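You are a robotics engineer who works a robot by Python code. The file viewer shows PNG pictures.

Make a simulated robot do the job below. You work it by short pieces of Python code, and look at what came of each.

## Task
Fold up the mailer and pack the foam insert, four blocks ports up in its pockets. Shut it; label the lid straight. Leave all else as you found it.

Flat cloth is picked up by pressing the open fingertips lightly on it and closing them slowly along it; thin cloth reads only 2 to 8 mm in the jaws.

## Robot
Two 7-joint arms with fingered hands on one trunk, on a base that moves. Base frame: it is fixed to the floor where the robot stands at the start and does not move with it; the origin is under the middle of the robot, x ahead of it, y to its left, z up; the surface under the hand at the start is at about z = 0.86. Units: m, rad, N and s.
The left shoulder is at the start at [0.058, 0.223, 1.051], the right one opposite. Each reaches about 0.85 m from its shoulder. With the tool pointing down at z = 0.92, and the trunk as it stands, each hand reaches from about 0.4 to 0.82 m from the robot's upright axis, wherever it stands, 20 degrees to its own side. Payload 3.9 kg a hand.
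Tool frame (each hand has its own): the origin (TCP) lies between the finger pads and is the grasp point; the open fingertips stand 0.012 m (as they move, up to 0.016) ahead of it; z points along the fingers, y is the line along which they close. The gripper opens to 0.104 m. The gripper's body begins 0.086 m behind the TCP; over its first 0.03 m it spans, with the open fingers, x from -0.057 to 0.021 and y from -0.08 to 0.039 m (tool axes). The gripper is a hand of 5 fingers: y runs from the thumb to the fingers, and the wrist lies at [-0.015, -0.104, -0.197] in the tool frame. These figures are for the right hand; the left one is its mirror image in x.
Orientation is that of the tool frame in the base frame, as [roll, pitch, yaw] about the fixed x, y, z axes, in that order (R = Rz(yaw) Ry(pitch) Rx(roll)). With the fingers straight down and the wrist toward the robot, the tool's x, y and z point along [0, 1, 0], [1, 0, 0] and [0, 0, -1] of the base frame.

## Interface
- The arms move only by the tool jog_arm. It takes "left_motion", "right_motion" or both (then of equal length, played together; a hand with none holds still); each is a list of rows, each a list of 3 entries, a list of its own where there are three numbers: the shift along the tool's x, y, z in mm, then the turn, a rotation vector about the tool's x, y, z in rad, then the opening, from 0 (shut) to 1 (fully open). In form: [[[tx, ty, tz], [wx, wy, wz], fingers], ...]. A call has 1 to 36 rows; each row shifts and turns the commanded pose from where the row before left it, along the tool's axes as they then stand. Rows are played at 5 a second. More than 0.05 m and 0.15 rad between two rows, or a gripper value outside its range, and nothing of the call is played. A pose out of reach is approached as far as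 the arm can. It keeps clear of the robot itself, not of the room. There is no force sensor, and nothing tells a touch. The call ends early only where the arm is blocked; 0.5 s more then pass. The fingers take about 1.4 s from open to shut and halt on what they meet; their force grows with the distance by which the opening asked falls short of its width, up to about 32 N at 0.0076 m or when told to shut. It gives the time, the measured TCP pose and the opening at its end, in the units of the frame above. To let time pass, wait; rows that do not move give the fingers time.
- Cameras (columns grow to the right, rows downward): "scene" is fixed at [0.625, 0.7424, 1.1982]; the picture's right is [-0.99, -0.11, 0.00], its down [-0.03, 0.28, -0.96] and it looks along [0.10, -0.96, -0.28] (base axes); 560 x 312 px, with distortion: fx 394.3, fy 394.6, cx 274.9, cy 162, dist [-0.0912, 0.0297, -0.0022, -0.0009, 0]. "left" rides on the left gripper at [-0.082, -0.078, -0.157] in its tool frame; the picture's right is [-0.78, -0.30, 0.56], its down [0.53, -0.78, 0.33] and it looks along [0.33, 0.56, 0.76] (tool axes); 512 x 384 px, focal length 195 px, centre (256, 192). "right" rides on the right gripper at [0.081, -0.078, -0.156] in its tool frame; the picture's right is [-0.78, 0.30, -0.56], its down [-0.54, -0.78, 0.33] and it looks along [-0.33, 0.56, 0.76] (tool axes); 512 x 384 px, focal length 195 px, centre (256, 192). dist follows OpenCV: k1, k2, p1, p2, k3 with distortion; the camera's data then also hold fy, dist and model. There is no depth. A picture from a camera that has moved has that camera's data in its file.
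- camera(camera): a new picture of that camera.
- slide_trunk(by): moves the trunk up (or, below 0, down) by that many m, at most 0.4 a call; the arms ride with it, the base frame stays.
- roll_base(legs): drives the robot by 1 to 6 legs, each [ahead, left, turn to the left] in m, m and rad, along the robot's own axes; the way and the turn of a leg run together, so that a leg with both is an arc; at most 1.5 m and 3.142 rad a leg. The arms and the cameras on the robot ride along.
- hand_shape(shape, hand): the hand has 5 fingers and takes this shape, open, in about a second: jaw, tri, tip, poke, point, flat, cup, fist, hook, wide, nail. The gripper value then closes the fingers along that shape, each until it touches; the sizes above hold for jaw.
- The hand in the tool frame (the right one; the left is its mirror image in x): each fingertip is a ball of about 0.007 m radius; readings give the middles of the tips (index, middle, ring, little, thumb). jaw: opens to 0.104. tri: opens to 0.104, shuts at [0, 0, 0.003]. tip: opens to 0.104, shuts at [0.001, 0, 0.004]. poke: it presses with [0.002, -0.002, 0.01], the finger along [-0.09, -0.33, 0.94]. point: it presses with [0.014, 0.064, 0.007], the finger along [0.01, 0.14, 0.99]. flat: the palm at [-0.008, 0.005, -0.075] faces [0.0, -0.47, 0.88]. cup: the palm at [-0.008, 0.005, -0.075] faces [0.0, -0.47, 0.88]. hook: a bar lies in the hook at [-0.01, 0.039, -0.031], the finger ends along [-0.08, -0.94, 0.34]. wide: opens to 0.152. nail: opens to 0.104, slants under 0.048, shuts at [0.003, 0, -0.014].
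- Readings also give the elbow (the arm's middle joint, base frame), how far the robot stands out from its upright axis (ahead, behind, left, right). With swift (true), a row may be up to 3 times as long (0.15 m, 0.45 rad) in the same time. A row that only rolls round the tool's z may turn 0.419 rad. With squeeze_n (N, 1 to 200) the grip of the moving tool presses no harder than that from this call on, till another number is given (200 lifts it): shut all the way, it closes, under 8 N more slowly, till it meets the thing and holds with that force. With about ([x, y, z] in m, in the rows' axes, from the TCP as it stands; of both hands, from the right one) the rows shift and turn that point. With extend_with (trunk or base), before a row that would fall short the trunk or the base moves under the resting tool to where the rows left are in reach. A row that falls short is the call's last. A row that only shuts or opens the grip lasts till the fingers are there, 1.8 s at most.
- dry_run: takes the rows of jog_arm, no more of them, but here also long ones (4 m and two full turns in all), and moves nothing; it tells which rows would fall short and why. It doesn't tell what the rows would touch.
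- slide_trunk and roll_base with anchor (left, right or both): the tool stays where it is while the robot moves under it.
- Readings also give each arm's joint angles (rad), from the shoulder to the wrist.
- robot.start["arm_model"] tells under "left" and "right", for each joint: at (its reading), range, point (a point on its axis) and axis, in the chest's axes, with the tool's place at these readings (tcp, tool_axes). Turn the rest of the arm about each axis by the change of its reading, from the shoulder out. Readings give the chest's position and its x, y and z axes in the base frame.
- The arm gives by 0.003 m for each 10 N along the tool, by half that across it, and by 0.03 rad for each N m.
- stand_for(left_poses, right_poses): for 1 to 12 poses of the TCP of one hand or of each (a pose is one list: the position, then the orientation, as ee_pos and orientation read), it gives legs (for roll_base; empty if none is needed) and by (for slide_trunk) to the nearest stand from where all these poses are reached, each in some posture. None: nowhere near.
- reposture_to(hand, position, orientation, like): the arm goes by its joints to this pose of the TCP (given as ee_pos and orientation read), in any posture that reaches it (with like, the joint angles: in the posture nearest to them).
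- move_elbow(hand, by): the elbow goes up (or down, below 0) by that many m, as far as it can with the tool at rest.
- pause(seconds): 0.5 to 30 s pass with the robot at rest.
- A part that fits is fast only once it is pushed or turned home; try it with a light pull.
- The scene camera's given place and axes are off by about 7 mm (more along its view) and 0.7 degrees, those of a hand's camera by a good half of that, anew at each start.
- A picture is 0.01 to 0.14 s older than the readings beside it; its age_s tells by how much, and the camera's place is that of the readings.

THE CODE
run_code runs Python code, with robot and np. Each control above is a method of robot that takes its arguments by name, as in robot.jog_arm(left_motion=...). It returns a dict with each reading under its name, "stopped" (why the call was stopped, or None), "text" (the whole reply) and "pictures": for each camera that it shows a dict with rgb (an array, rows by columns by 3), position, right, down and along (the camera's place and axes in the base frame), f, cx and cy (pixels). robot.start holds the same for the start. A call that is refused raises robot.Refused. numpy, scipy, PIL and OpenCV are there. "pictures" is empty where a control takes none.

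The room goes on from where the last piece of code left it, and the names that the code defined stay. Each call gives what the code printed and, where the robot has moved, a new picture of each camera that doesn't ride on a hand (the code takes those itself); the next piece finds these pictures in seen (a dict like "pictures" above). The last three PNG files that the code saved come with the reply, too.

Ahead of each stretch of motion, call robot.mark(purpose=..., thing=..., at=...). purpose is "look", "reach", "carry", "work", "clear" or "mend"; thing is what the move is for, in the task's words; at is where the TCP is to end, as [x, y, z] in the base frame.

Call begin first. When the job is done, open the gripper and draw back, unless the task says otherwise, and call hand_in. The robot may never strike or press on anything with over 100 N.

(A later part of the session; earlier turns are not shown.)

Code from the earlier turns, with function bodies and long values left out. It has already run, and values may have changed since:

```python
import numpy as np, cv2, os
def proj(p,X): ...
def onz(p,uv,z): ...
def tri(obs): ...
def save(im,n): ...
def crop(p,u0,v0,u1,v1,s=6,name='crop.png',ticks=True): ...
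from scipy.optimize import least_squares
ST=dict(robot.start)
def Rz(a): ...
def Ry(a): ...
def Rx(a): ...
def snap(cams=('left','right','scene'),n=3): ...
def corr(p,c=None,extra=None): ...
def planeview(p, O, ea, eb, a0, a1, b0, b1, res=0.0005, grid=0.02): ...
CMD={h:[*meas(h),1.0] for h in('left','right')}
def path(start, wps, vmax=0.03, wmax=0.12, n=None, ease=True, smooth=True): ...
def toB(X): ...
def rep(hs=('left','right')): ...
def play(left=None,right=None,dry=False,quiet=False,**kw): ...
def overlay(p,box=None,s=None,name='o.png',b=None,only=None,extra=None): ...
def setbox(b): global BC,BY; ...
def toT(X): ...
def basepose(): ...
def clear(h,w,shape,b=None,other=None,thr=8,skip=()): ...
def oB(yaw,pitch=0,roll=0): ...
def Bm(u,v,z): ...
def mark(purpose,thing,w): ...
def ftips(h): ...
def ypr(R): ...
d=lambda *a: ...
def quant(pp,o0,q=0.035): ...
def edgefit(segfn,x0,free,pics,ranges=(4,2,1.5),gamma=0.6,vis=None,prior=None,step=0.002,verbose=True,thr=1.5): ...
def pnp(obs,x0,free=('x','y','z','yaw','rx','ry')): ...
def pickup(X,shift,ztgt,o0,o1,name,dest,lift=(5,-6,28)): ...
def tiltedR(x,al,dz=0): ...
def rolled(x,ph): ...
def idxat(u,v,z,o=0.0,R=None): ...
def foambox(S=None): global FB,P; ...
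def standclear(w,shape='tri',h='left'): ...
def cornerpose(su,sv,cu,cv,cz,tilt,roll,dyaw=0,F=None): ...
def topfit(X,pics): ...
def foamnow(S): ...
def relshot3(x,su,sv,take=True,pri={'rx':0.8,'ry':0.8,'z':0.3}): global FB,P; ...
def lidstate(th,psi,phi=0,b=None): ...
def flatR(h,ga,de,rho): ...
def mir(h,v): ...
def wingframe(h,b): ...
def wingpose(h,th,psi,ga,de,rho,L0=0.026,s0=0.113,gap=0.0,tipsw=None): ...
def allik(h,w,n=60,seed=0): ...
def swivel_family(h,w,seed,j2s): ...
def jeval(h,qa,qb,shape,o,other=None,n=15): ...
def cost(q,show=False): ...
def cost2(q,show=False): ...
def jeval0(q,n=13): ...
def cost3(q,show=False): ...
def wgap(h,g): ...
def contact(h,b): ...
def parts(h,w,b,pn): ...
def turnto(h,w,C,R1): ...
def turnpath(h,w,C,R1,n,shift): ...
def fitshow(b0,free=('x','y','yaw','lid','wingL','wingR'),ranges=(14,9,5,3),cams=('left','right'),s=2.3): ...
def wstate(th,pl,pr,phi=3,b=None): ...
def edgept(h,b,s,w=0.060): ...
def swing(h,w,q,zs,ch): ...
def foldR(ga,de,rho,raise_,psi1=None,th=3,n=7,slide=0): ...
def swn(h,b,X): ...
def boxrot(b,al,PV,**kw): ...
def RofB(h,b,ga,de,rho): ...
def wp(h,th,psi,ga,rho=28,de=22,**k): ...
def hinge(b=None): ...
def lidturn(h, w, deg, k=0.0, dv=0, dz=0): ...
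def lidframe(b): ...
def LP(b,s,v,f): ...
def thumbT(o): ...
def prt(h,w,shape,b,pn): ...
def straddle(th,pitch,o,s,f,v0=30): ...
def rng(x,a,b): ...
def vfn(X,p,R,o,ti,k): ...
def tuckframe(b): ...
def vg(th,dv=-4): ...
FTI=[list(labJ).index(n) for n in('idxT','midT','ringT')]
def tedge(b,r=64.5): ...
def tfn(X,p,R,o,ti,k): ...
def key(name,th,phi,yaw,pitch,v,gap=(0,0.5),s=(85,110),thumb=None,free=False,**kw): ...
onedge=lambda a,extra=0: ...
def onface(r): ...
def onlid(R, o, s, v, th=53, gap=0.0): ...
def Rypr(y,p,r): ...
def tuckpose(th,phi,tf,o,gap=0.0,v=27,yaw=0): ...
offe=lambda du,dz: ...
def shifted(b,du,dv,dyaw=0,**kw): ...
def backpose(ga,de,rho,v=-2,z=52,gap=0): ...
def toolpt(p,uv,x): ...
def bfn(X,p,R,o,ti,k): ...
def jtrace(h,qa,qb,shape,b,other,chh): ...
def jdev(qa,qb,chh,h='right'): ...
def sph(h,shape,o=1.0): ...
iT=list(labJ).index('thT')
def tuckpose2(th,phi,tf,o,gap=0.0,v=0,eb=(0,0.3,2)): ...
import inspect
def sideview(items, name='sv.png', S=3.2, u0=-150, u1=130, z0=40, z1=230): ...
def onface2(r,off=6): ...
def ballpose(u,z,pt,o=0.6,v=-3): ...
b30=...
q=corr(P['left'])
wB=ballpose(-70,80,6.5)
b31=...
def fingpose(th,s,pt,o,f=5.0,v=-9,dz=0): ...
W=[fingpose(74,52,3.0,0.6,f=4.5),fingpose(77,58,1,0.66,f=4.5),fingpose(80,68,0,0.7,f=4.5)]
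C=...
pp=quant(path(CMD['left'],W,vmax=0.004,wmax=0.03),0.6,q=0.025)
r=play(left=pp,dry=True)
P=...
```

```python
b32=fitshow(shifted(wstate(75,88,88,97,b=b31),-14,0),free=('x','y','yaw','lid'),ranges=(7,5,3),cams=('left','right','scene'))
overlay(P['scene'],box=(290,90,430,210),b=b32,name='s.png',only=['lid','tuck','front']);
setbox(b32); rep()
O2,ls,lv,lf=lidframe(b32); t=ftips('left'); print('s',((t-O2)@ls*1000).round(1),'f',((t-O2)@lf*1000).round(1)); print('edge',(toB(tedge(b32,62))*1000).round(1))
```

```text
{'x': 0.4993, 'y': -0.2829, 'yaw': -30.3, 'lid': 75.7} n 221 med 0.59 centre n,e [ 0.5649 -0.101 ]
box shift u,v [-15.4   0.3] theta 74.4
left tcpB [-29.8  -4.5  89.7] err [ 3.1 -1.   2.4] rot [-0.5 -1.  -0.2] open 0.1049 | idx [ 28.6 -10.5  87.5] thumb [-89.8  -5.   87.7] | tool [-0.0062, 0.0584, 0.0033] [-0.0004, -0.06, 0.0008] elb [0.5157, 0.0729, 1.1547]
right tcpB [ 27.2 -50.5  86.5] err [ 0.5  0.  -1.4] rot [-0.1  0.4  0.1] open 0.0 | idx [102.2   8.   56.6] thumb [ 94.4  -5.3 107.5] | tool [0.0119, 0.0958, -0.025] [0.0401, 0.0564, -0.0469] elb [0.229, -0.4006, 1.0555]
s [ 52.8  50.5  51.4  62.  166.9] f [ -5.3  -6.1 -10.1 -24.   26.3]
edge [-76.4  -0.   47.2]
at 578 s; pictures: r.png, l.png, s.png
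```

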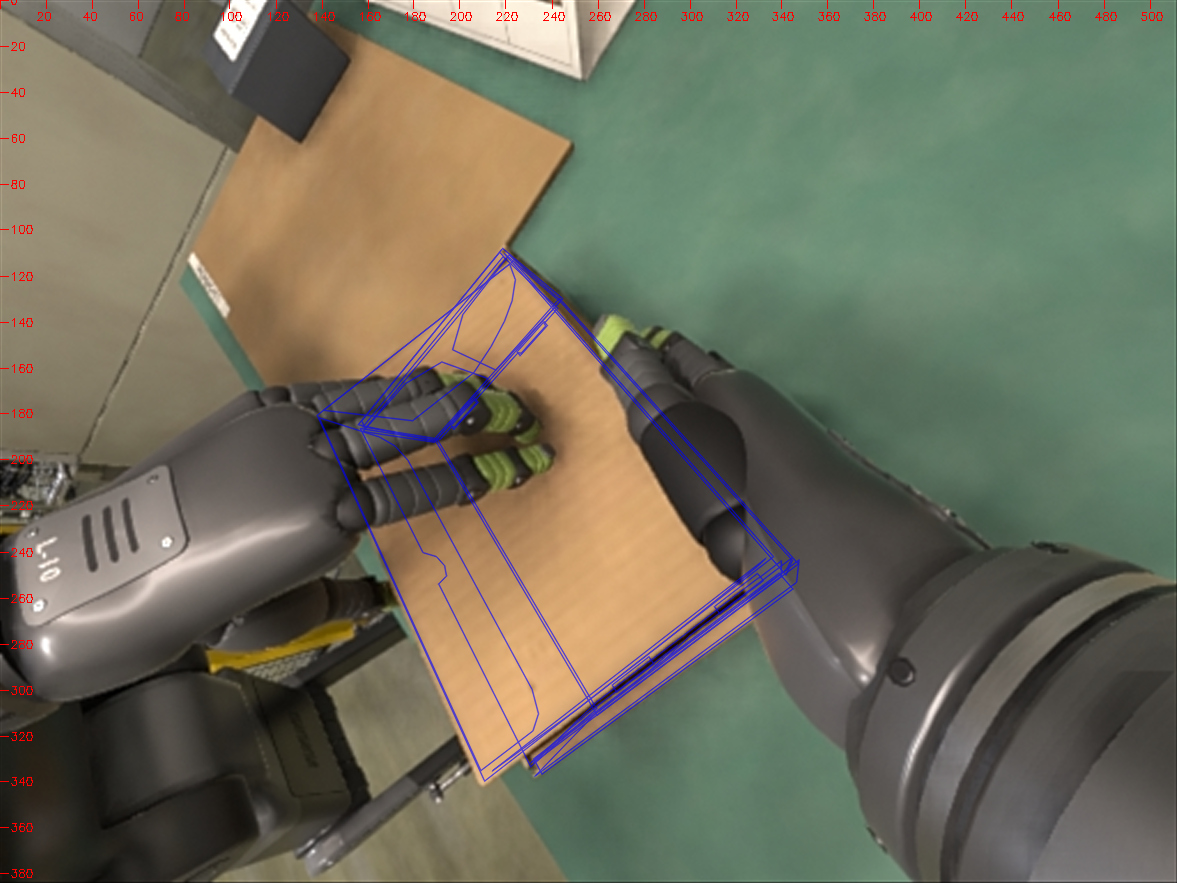

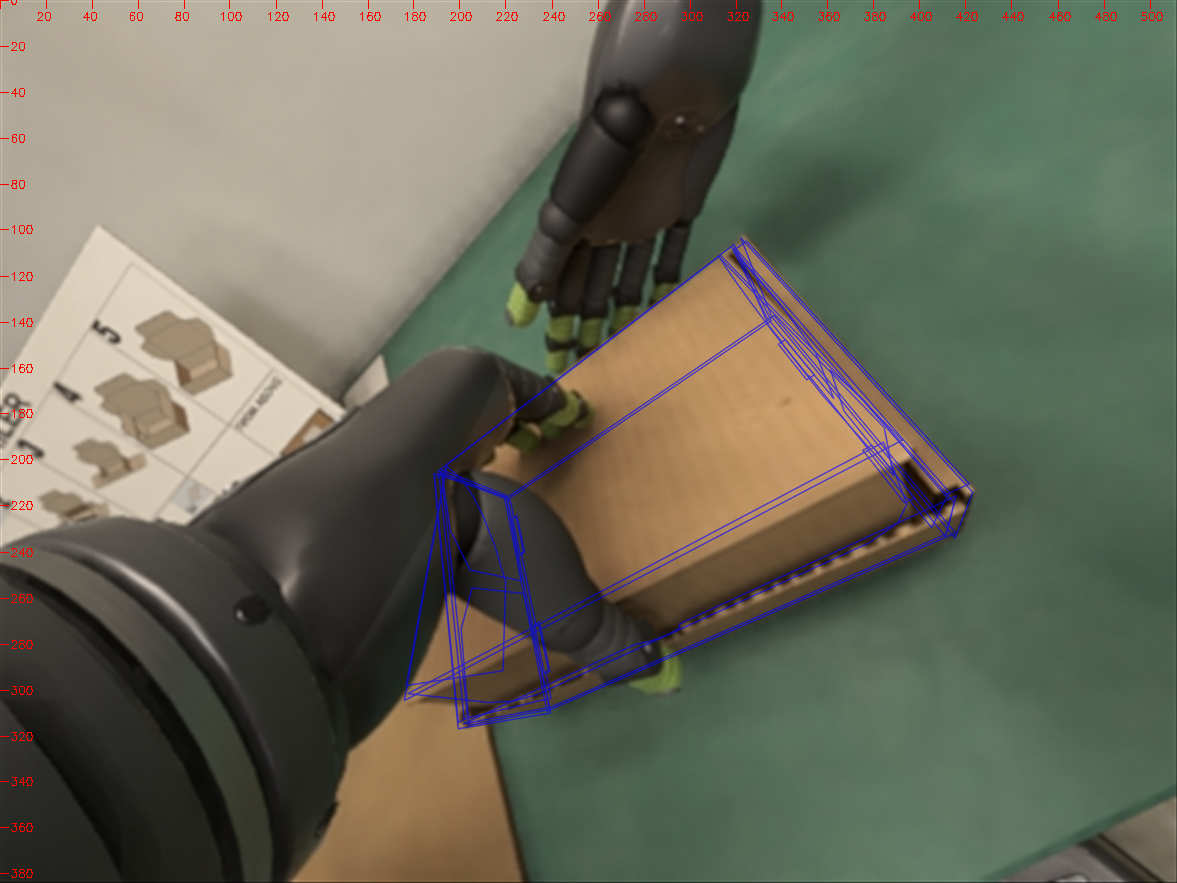

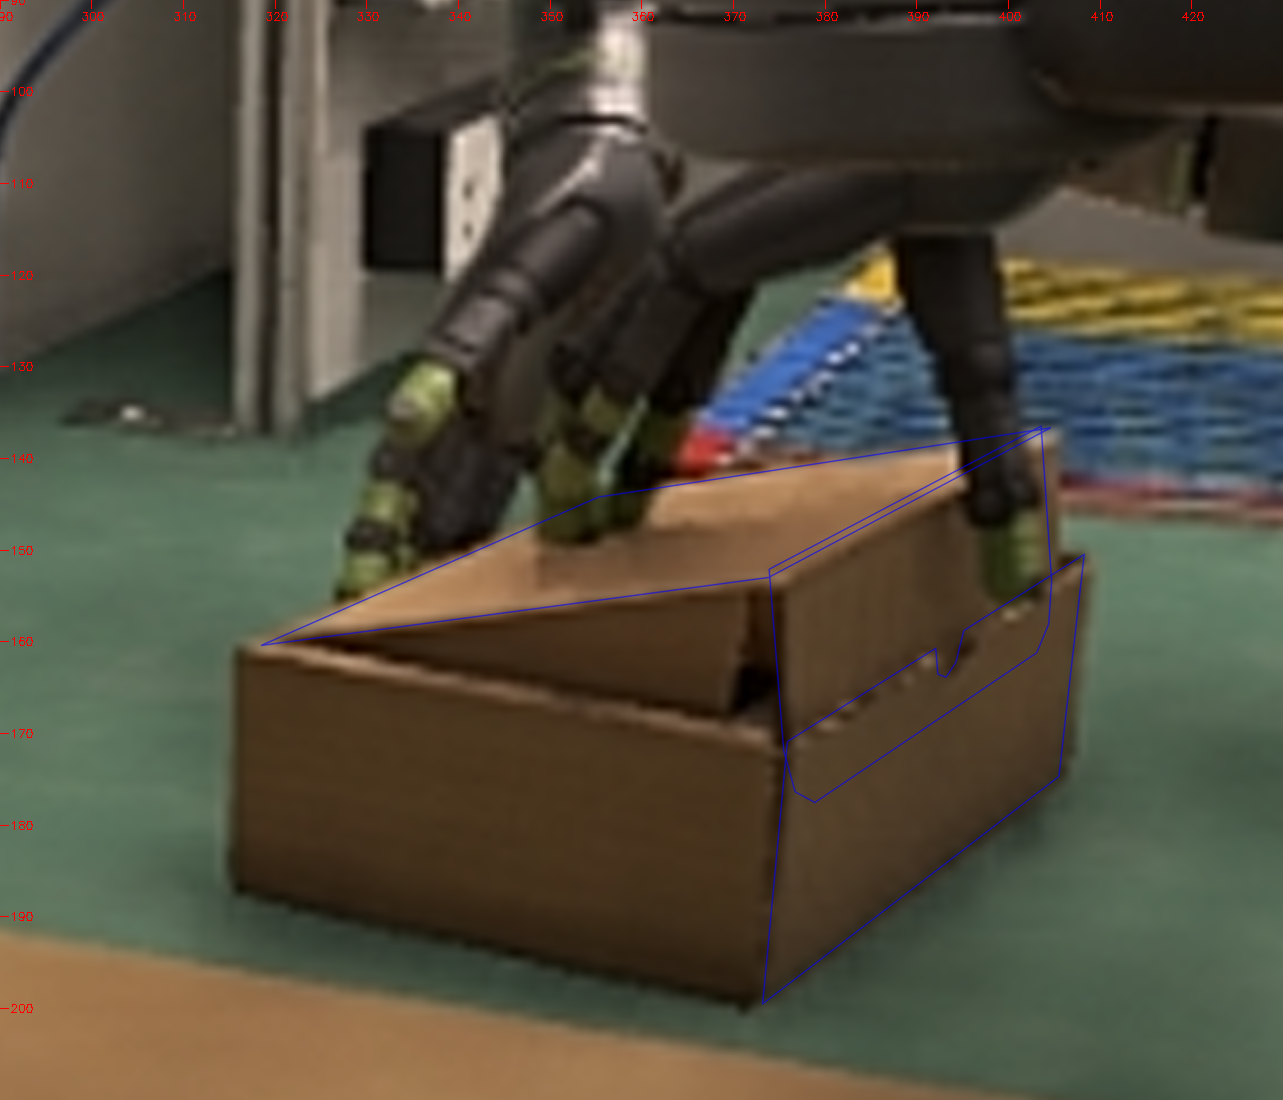

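```python
print(ypr(CMD['right'][1]),(toB(CMD['right'][0])*1000).round(1),CMD['right'][2]); print(basepose())
print(ST['right_joints'] if 'right_joints' in ST else [k for k in ST])
LAB=np.array([(0.8145,0.267,0.943),(0.779,0.201,0.943),(0.8806,0.148,0.943),(0.912,0.216,0.943)])
print(toT(LAB).round(3))
W=[fingpose(82,52,-2.5,0.74,f=2.0),fingpose(90,52,-5,0.74,f=1.0)]
for w in [CMD['left']]+W:
    C=sph('left','wide',w[2])[0]; print('tcp',(toB(w[0])*1000).round(1),'thumb',(toB(w[0]+w[1]@C[iT])*1000).round(1),'idx',(toB(w[0]+w[1]@C[FTI[0]])*1000).round(1))
crop(P['scene'],110,195,250,312,9,'sc.png');
```

```text
[  7.74846265 -48.20889077  46.33759841] [ 26.8 -50.5  87.9] 1.0
[ 0.1219  0.0471 -0.444 ]
['stopped', 'text', 'time', 'left_ee_pos', 'left_orientation', 'left_opening', 'left_shape', 'left_fingertips', 'left_joint angles', 'left_elbow', 'right_ee_pos', 'right_orientation', 'right_opening', 'right_shape', 'right_fingertips', 'right_joint angles', 'right_elbow', 'trunk travel left (down, up)', 'robot x, y, heading', 'stands out', 'chest position', 'chest axes', "left joints allow a turn about the tool's z of", "right joints allow a turn about the tool's z of", 'right hand out of reach, approached as far as the arm can']
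[[0.68  0.522 0.08 ]
 [0.668 0.448 0.08 ]
 [0.781 0.432 0.08 ]
 [0.788 0.507 0.08 ]]
tcp [-32.9  -3.4  87.3] thumb [-94.1  -3.8  85.2] idx [27.3 -9.1 84.2]
tcp [-36.1  -3.   81.7] thumb [-100.3   -3.    83.7] idx [26.8 -9.  77.2]
tcp [-36.7  -3.   76.2] thumb [-100.7   -3.    81. ] idx [26. -9. 69.]
at 578 s; pictures: sc.png
```

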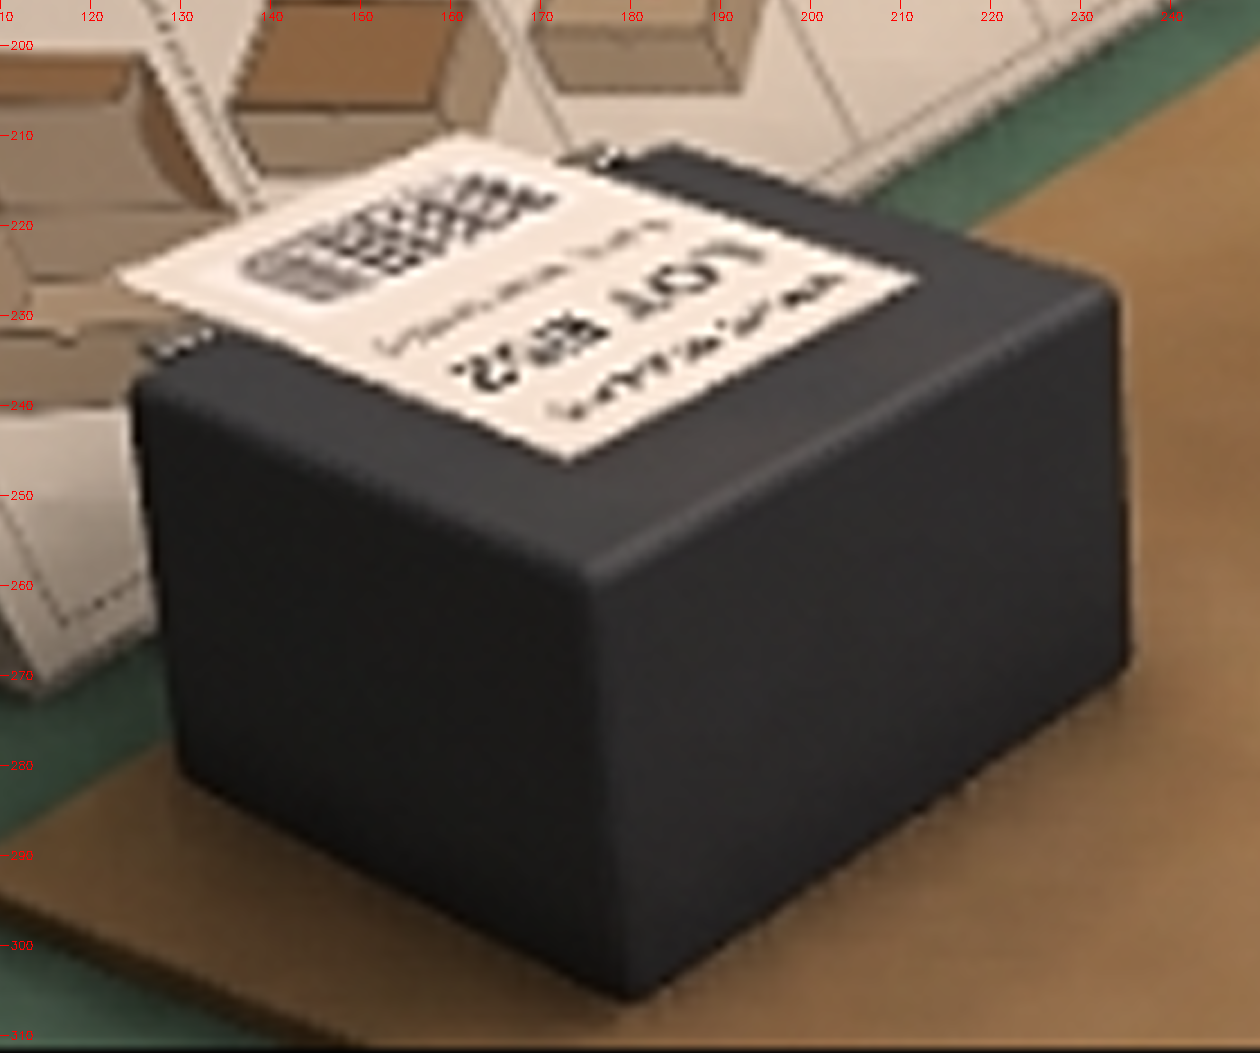

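```python
c=CMD['right']
wR=[(c[0]+d(8,-25,50),c[1],1.0),(c[0]+d(-20,-130,120),oB(10,-30,35),1.0)]
pl=quant(path(CMD['left'],W,vmax=0.0025,wmax=0.03),0.7,q=0.03)
pr=path(CMD['right'],wR,n=len(pl)); print(len(pl),[round(w[2],3) for w in pl])
print([clear('right',w,'flat',b32,thr=12) for w in pr[::2]])
r=play(left=pl,right=pr,dry=True)
if 'every row' in r['text']:
    mark('work','mailer lid',W[-1])
    play(left=pl,right=pr); print(np.array(ST['left_fingertips'])*1000)
    P=snap()
    b33=fitshow(wstate(87,88,88,92,b=b32),free=('x','y','yaw','lid'),ranges=(7,5,3),cams=('left','right','scene'))
    crop(P['scene'],290,100,430,210,9,'s.png')
    crop(P['left'],170,90,460,340,4.4,'lc.png')
```

```text
7 [0.7, 0.7, 0.74, 0.74, 0.74, 0.74, 0.74]
[[], [], [], []]
7 rows: ['every row is in reach']
left tcpB [-33.4  -3.2  81.7] err [ 3.2 -0.2  5.5] rot [-0.5 -0.9  0.1] open 0.1118 | idx [29.5 -9.  76.6] thumb [-97.4  -2.8  87.1] | tool [-0.0059, 0.0631, 0.0007] [0.0006, -0.0642, -0.0009] elb [0.5127, 0.0731, 1.1476]
right tcpB [   7.4 -181.3  209. ] err [ 0.6 -0.8  1.1] rot [-0.5  0.4 -0. ] open 0.0 | idx [  97.1 -140.6  193.7] thumb [  74.2 -143.1  241.7] | tool [0.0119, 0.0958, -0.025] [0.0401, 0.0564, -0.0469] elb [0.1216, -0.4763, 1.1174]
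[[ -5.9  63.1   0.7]
 [ 11.   61.8   1.9]
 [ 28.2  64.4  -2.2]
 [ 42.3  61.1 -21.8]
 [  0.6 -64.2  -0.9]]
{'x': 0.4993, 'y': -0.2827, 'yaw': -30.3, 'lid': 88.0} n 210 med 0.51 centre n,e [ 0.5649 -0.1008]
box shift u,v [-0.1  0.1] theta 86.7
at 579 s; pictures: scene, l.png, s.png, lc.png
```

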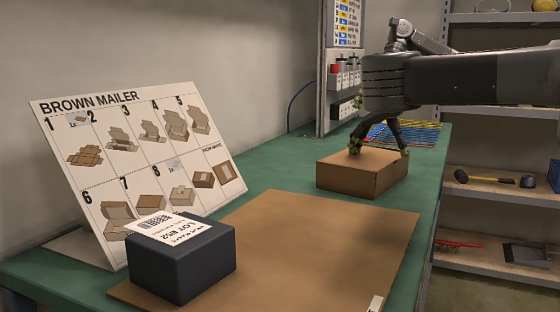

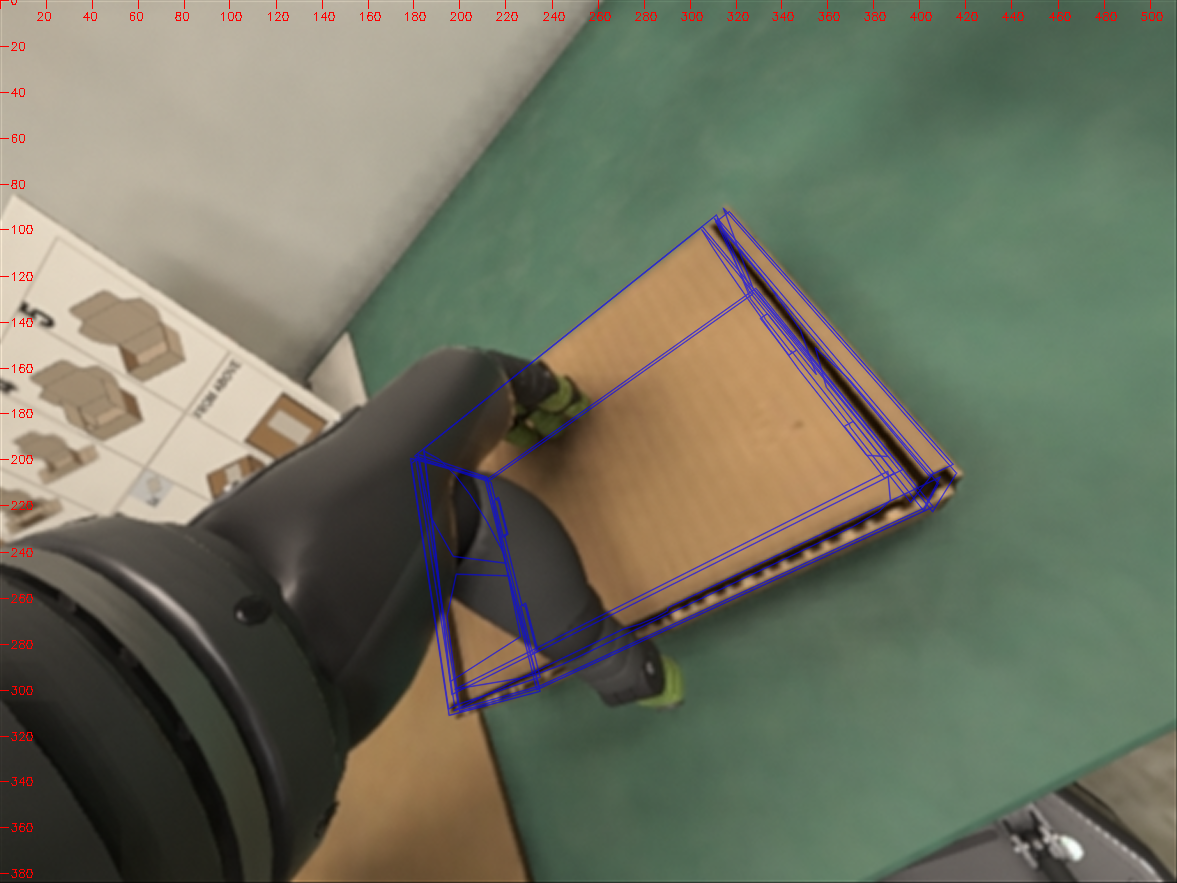

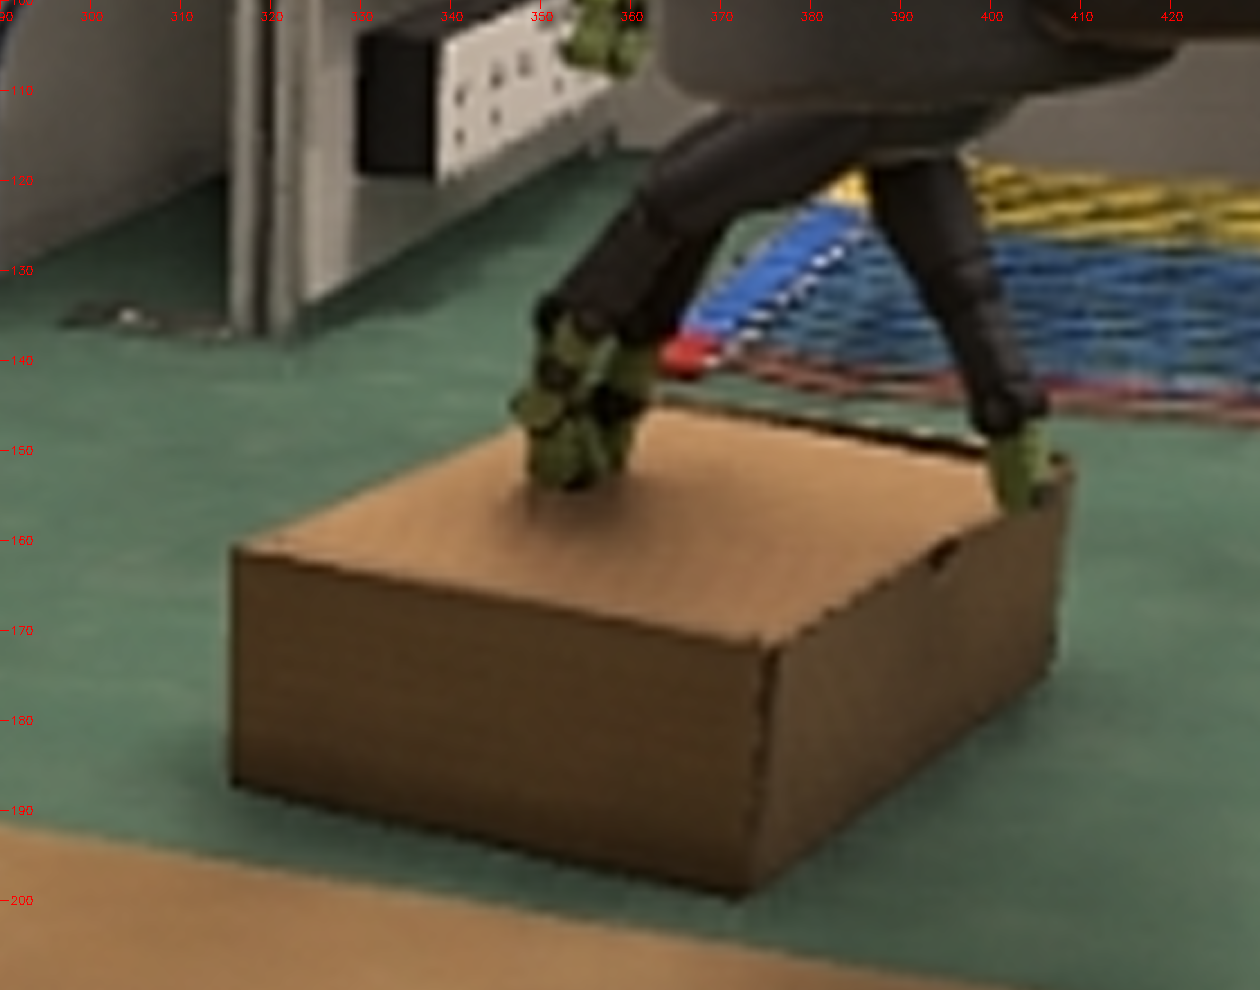

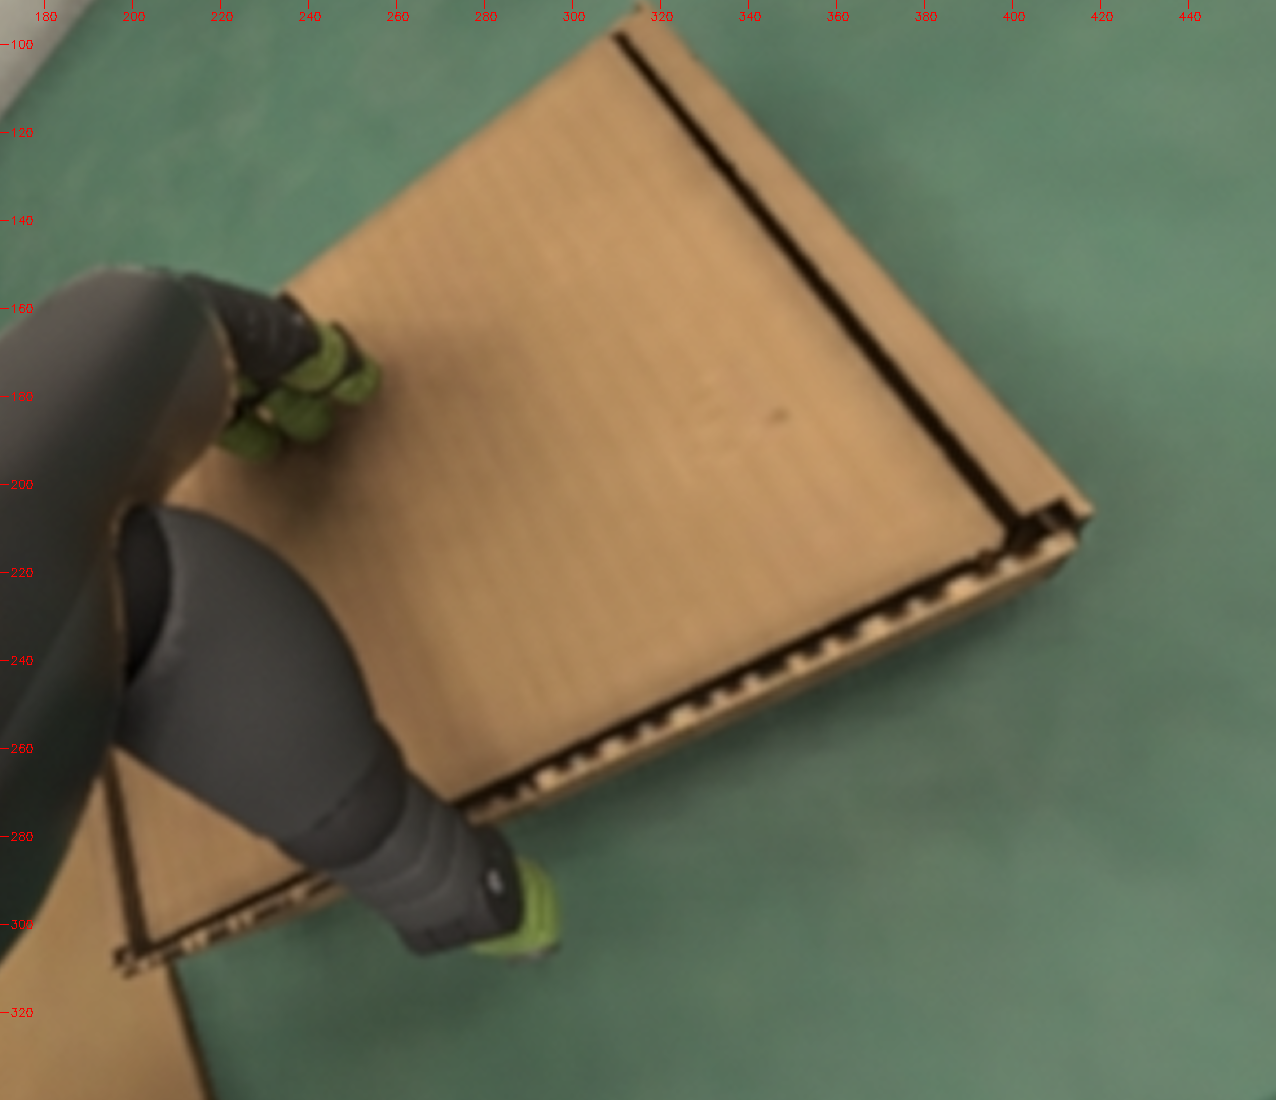

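```python
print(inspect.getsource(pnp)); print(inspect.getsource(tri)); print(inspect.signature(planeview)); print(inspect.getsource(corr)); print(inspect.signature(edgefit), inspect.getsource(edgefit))
P=snap(n=6); qs=corr(P['scene'])
BL=onz(qs,(114.3,272.3),0.8625)[0]; BR=onz(qs,(247.3,190),0.8625)[0]; print('sheet BL,BR',toT(BL).round(3),toT(BR).round(3))
ex=(BR-BL)/np.linalg.norm(BR-BL)
def f(x):
    nrm=np.cross([0,0,1],ex); upv=np.array([0,0,np.cos(x[0])])+nrm*np.sin(x[0])
    return np.r_[proj(qs,(BL+upv*x[1])[None])[0]-(28.5,101),proj(qs,(BR+upv*x[1])[None])[0]-(192.5,81)]
s_=least_squares(f,[0.4,0.28]); print(np.degrees(s_.x[0]),s_.x[1],s_.fun.round(1),np.linalg.norm(BR-BL))
nrm=np.cross([0,0,1],ex); SHU=np.array([0,0,np.cos(s_.x[0])])+nrm*np.sin(s_.x[0]); SHN=np.cross(ex,SHU); SH0=BL; print('normal',toT(SHN+[0,0,0.8625]).round(3))
print('label corners to sheet',((LAB-SH0)@SHN).round(3))
crop(P['scene'],100,195,250,312,8.5,'sc.png'); crop(P['right'],0,0,512,384,2.4,'r.png');
```

```text
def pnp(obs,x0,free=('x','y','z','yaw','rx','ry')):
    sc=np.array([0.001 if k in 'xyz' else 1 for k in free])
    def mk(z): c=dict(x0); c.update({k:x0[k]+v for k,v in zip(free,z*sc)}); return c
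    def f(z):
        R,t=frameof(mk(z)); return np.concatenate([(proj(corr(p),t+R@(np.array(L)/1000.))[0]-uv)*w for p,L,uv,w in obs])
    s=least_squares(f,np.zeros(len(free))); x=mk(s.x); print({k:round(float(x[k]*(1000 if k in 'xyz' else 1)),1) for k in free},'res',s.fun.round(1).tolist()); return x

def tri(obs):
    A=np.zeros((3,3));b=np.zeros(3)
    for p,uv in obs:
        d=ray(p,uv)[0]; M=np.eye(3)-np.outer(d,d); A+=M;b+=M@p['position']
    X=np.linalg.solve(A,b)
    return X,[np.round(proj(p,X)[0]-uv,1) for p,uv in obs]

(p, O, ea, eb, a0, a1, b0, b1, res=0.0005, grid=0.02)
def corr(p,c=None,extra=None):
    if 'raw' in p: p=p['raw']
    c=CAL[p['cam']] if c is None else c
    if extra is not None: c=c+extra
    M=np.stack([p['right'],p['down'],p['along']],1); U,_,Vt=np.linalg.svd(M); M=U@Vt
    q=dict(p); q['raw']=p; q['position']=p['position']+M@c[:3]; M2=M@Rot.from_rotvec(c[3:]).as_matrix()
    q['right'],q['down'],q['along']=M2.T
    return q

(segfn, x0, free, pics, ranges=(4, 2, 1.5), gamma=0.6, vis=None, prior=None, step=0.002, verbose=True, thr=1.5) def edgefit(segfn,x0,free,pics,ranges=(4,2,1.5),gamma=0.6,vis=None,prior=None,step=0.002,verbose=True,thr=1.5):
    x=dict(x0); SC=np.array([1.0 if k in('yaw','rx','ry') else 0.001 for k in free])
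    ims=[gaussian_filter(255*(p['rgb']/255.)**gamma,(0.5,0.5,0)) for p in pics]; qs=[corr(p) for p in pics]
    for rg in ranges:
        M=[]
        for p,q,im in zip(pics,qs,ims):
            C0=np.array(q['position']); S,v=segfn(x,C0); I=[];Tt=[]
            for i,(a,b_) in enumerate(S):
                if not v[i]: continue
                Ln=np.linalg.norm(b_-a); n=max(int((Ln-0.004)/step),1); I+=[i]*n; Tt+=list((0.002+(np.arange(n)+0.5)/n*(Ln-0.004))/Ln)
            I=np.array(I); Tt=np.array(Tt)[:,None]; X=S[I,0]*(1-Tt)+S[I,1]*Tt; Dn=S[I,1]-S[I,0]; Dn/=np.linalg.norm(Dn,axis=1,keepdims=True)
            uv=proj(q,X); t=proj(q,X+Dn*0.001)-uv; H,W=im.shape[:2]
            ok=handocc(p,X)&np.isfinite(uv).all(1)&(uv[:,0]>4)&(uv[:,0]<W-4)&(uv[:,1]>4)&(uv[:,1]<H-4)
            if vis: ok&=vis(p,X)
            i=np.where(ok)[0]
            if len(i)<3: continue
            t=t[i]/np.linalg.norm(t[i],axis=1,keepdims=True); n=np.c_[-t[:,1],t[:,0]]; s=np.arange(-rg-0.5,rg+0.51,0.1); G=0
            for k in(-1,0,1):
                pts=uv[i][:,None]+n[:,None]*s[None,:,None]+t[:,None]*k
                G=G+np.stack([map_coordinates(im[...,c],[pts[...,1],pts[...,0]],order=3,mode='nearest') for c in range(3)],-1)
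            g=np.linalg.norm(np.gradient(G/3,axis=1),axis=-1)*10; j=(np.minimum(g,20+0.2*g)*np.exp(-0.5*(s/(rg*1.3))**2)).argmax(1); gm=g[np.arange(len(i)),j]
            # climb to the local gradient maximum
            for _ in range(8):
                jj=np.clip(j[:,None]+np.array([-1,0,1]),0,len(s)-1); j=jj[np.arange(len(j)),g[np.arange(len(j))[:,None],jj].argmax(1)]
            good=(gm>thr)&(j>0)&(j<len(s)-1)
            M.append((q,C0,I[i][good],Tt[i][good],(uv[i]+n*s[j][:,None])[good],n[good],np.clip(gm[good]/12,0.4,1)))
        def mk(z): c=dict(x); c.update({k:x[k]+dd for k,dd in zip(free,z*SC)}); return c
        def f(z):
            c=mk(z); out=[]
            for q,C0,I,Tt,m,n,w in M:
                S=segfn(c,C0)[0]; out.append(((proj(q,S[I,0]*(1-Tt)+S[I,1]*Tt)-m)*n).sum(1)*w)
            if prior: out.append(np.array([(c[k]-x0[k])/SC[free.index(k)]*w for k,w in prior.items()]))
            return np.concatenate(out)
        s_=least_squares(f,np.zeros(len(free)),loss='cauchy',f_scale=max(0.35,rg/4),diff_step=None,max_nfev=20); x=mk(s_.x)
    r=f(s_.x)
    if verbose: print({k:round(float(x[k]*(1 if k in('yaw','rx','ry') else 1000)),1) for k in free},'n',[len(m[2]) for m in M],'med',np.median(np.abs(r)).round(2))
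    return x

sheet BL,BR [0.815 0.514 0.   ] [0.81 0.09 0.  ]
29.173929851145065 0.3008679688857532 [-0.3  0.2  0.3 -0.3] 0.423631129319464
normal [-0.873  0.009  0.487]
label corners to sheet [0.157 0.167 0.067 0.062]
at 579 s; pictures: sc.png, r.png
```

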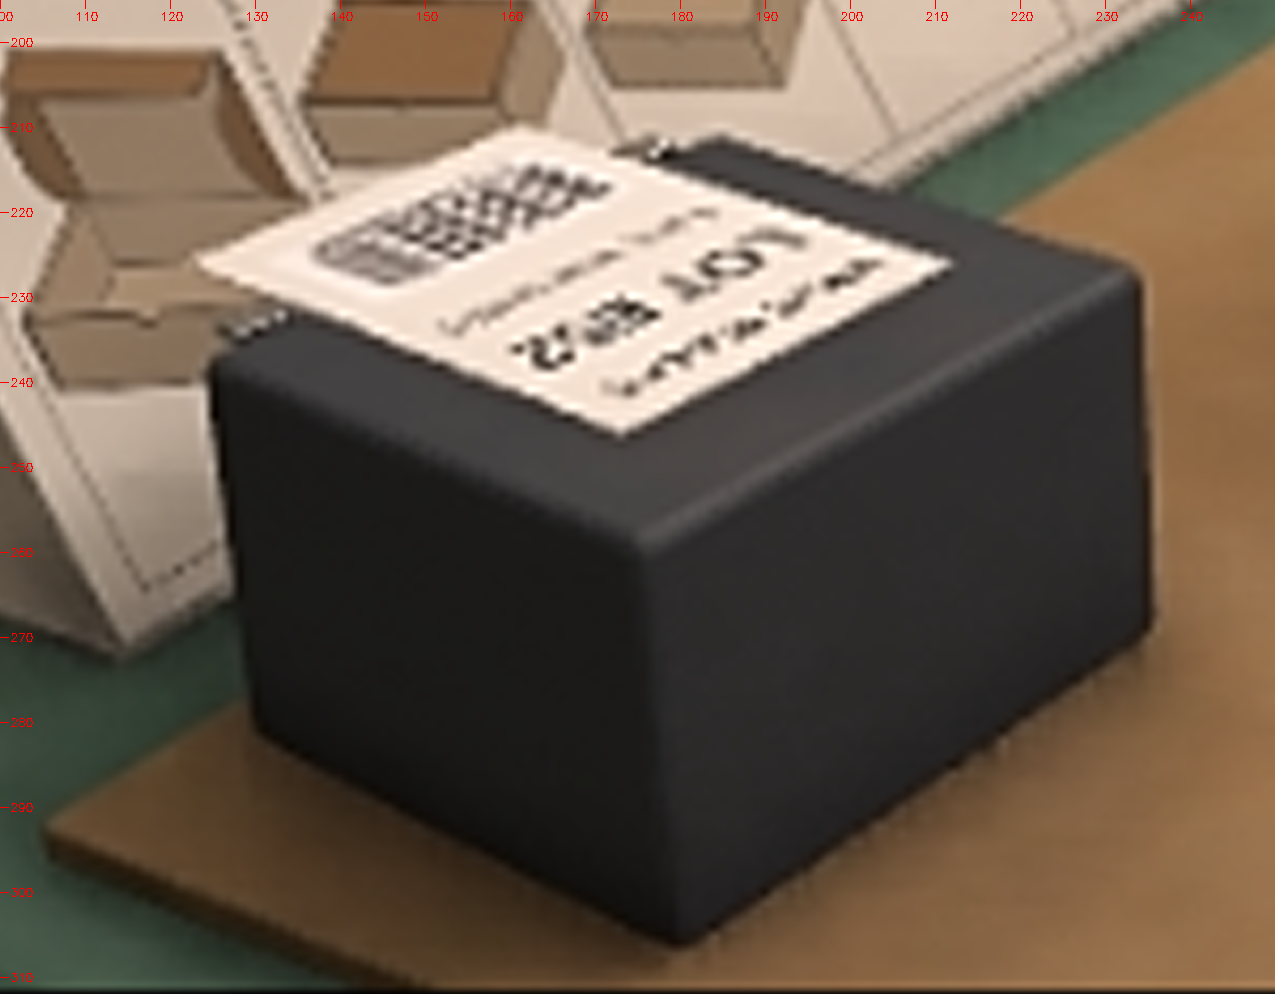

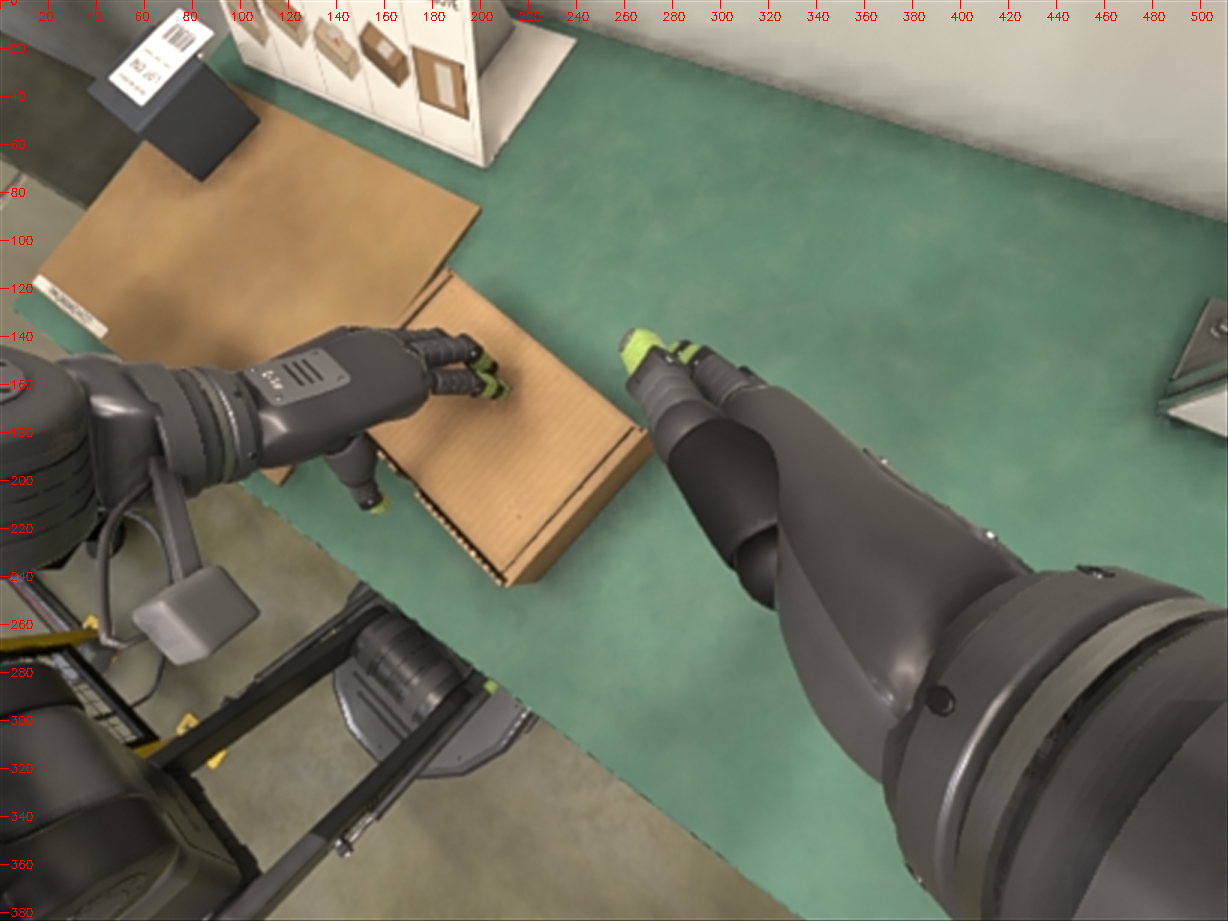

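```python
crop(P['right'],25,0,125,85,12,'r.png')
def rectpts(x,w,l,dz=0):
    R=Rz(x['yaw']); c=np.array([x['x'],x['y'],x['z']+dz])
    R=R@Rx(x.get('rx',0))@Ry(x.get('ry',0))
    return np.array([c+R@np.array([a*l/2,b*w/2,0]) for a,b in((-1,1),(-1,-1),(1,-1),(1,1))])
def labseg(x,C0):
    X=rectpts(x,x['w'],x['l']); return np.stack([X,np.roll(X,-1,0)],1),np.ones(4,bool)
c=LAB.mean(0); L0=dict(x=c[0],y=c[1],z=0.943,yaw=-31,w=0.077,l=0.114,rx=0,ry=0)
L1=edgefit(labseg,L0,['x','y','z','yaw','w','l'],[P['scene'],P['right']],ranges=(3,2,1.5,1))
def drawpoly(p,polys,box,s,name):
    im=crop(p,*box,s,None); q=corr(p)
    for X in polys:
        uv=(proj(q,X)-box[:2])*s
        for a,c in zip(uv,np.roll(uv,-1,0)): cv2.line(im,tuple(np.round(a*8).astype(int)),tuple(np.round(c*8).astype(int)),(255,0,0),1,cv2.LINE_AA,3)
    save(im,name)
# stand from the scene corners
def fs(z):
    x=dict(x=z[0],y=z[1],z=z[2],yaw=z[3]); Tp=rectpts(x,z[4],z[5]); Bt=Tp.copy(); Bt[:,2]=0.8655
    return np.r_[(proj(qs,Tp)-[(176,258.8),(234.5,227),(184,211),(124.3,237.5)]).ravel(),(proj(qs,Bt[[0,1,3]])-[(179.7,307),(235.7,269),(130,280.8)]).ravel()]
s_=least_squares(fs,[c[0]-0.02,c[1],0.943,-31,0.11,0.11],x_scale=[.001,.001,.001,1,.001,.001]); print(s_.x.round(4),s_.fun.round(1))
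z=s_.x; STD=dict(x=z[0],y=z[1],z=z[2],yaw=z[3],w=z[4],l=z[5])
print('stand in label frame',((rectpts(STD,STD['w'],STD['l'])-[L1['x'],L1['y'],L1['z']])@Rz(L1['yaw'])*1000).round(1))
drawpoly(P['scene'],[rectpts(L1,L1['w'],L1['l']),rectpts(STD,STD['w'],STD['l'])],(100,195,250,312),8.5,'sc.png')
drawpoly(P['right'],[rectpts(L1,L1['w'],L1['l']),rectpts(STD,STD['w'],STD['l'])],(25,0,125,85),12,'r2.png')
```

```text
{'x': 848.7, 'y': 207.9, 'z': 945.3, 'yaw': -28.0, 'w': 76.1, 'l': 117.5} n [169, 184] med 0.12
[  0.8243   0.2133   0.9382 -28.4458   0.1174   0.1091] [-0.5  0.3 -0.3 -0.1  0.   0.2 -0.2 -0.3  0.6 -0.2  0.3  0.   0.2  0.1]
stand in label frame [[-78.2  52.4  -7. ]
 [-79.  -65.1  -7. ]
 [ 30.1 -65.8  -7. ]
 [ 31.   51.6  -7. ]]
at 579 s; pictures: r.png, sc.png, r2.png
```

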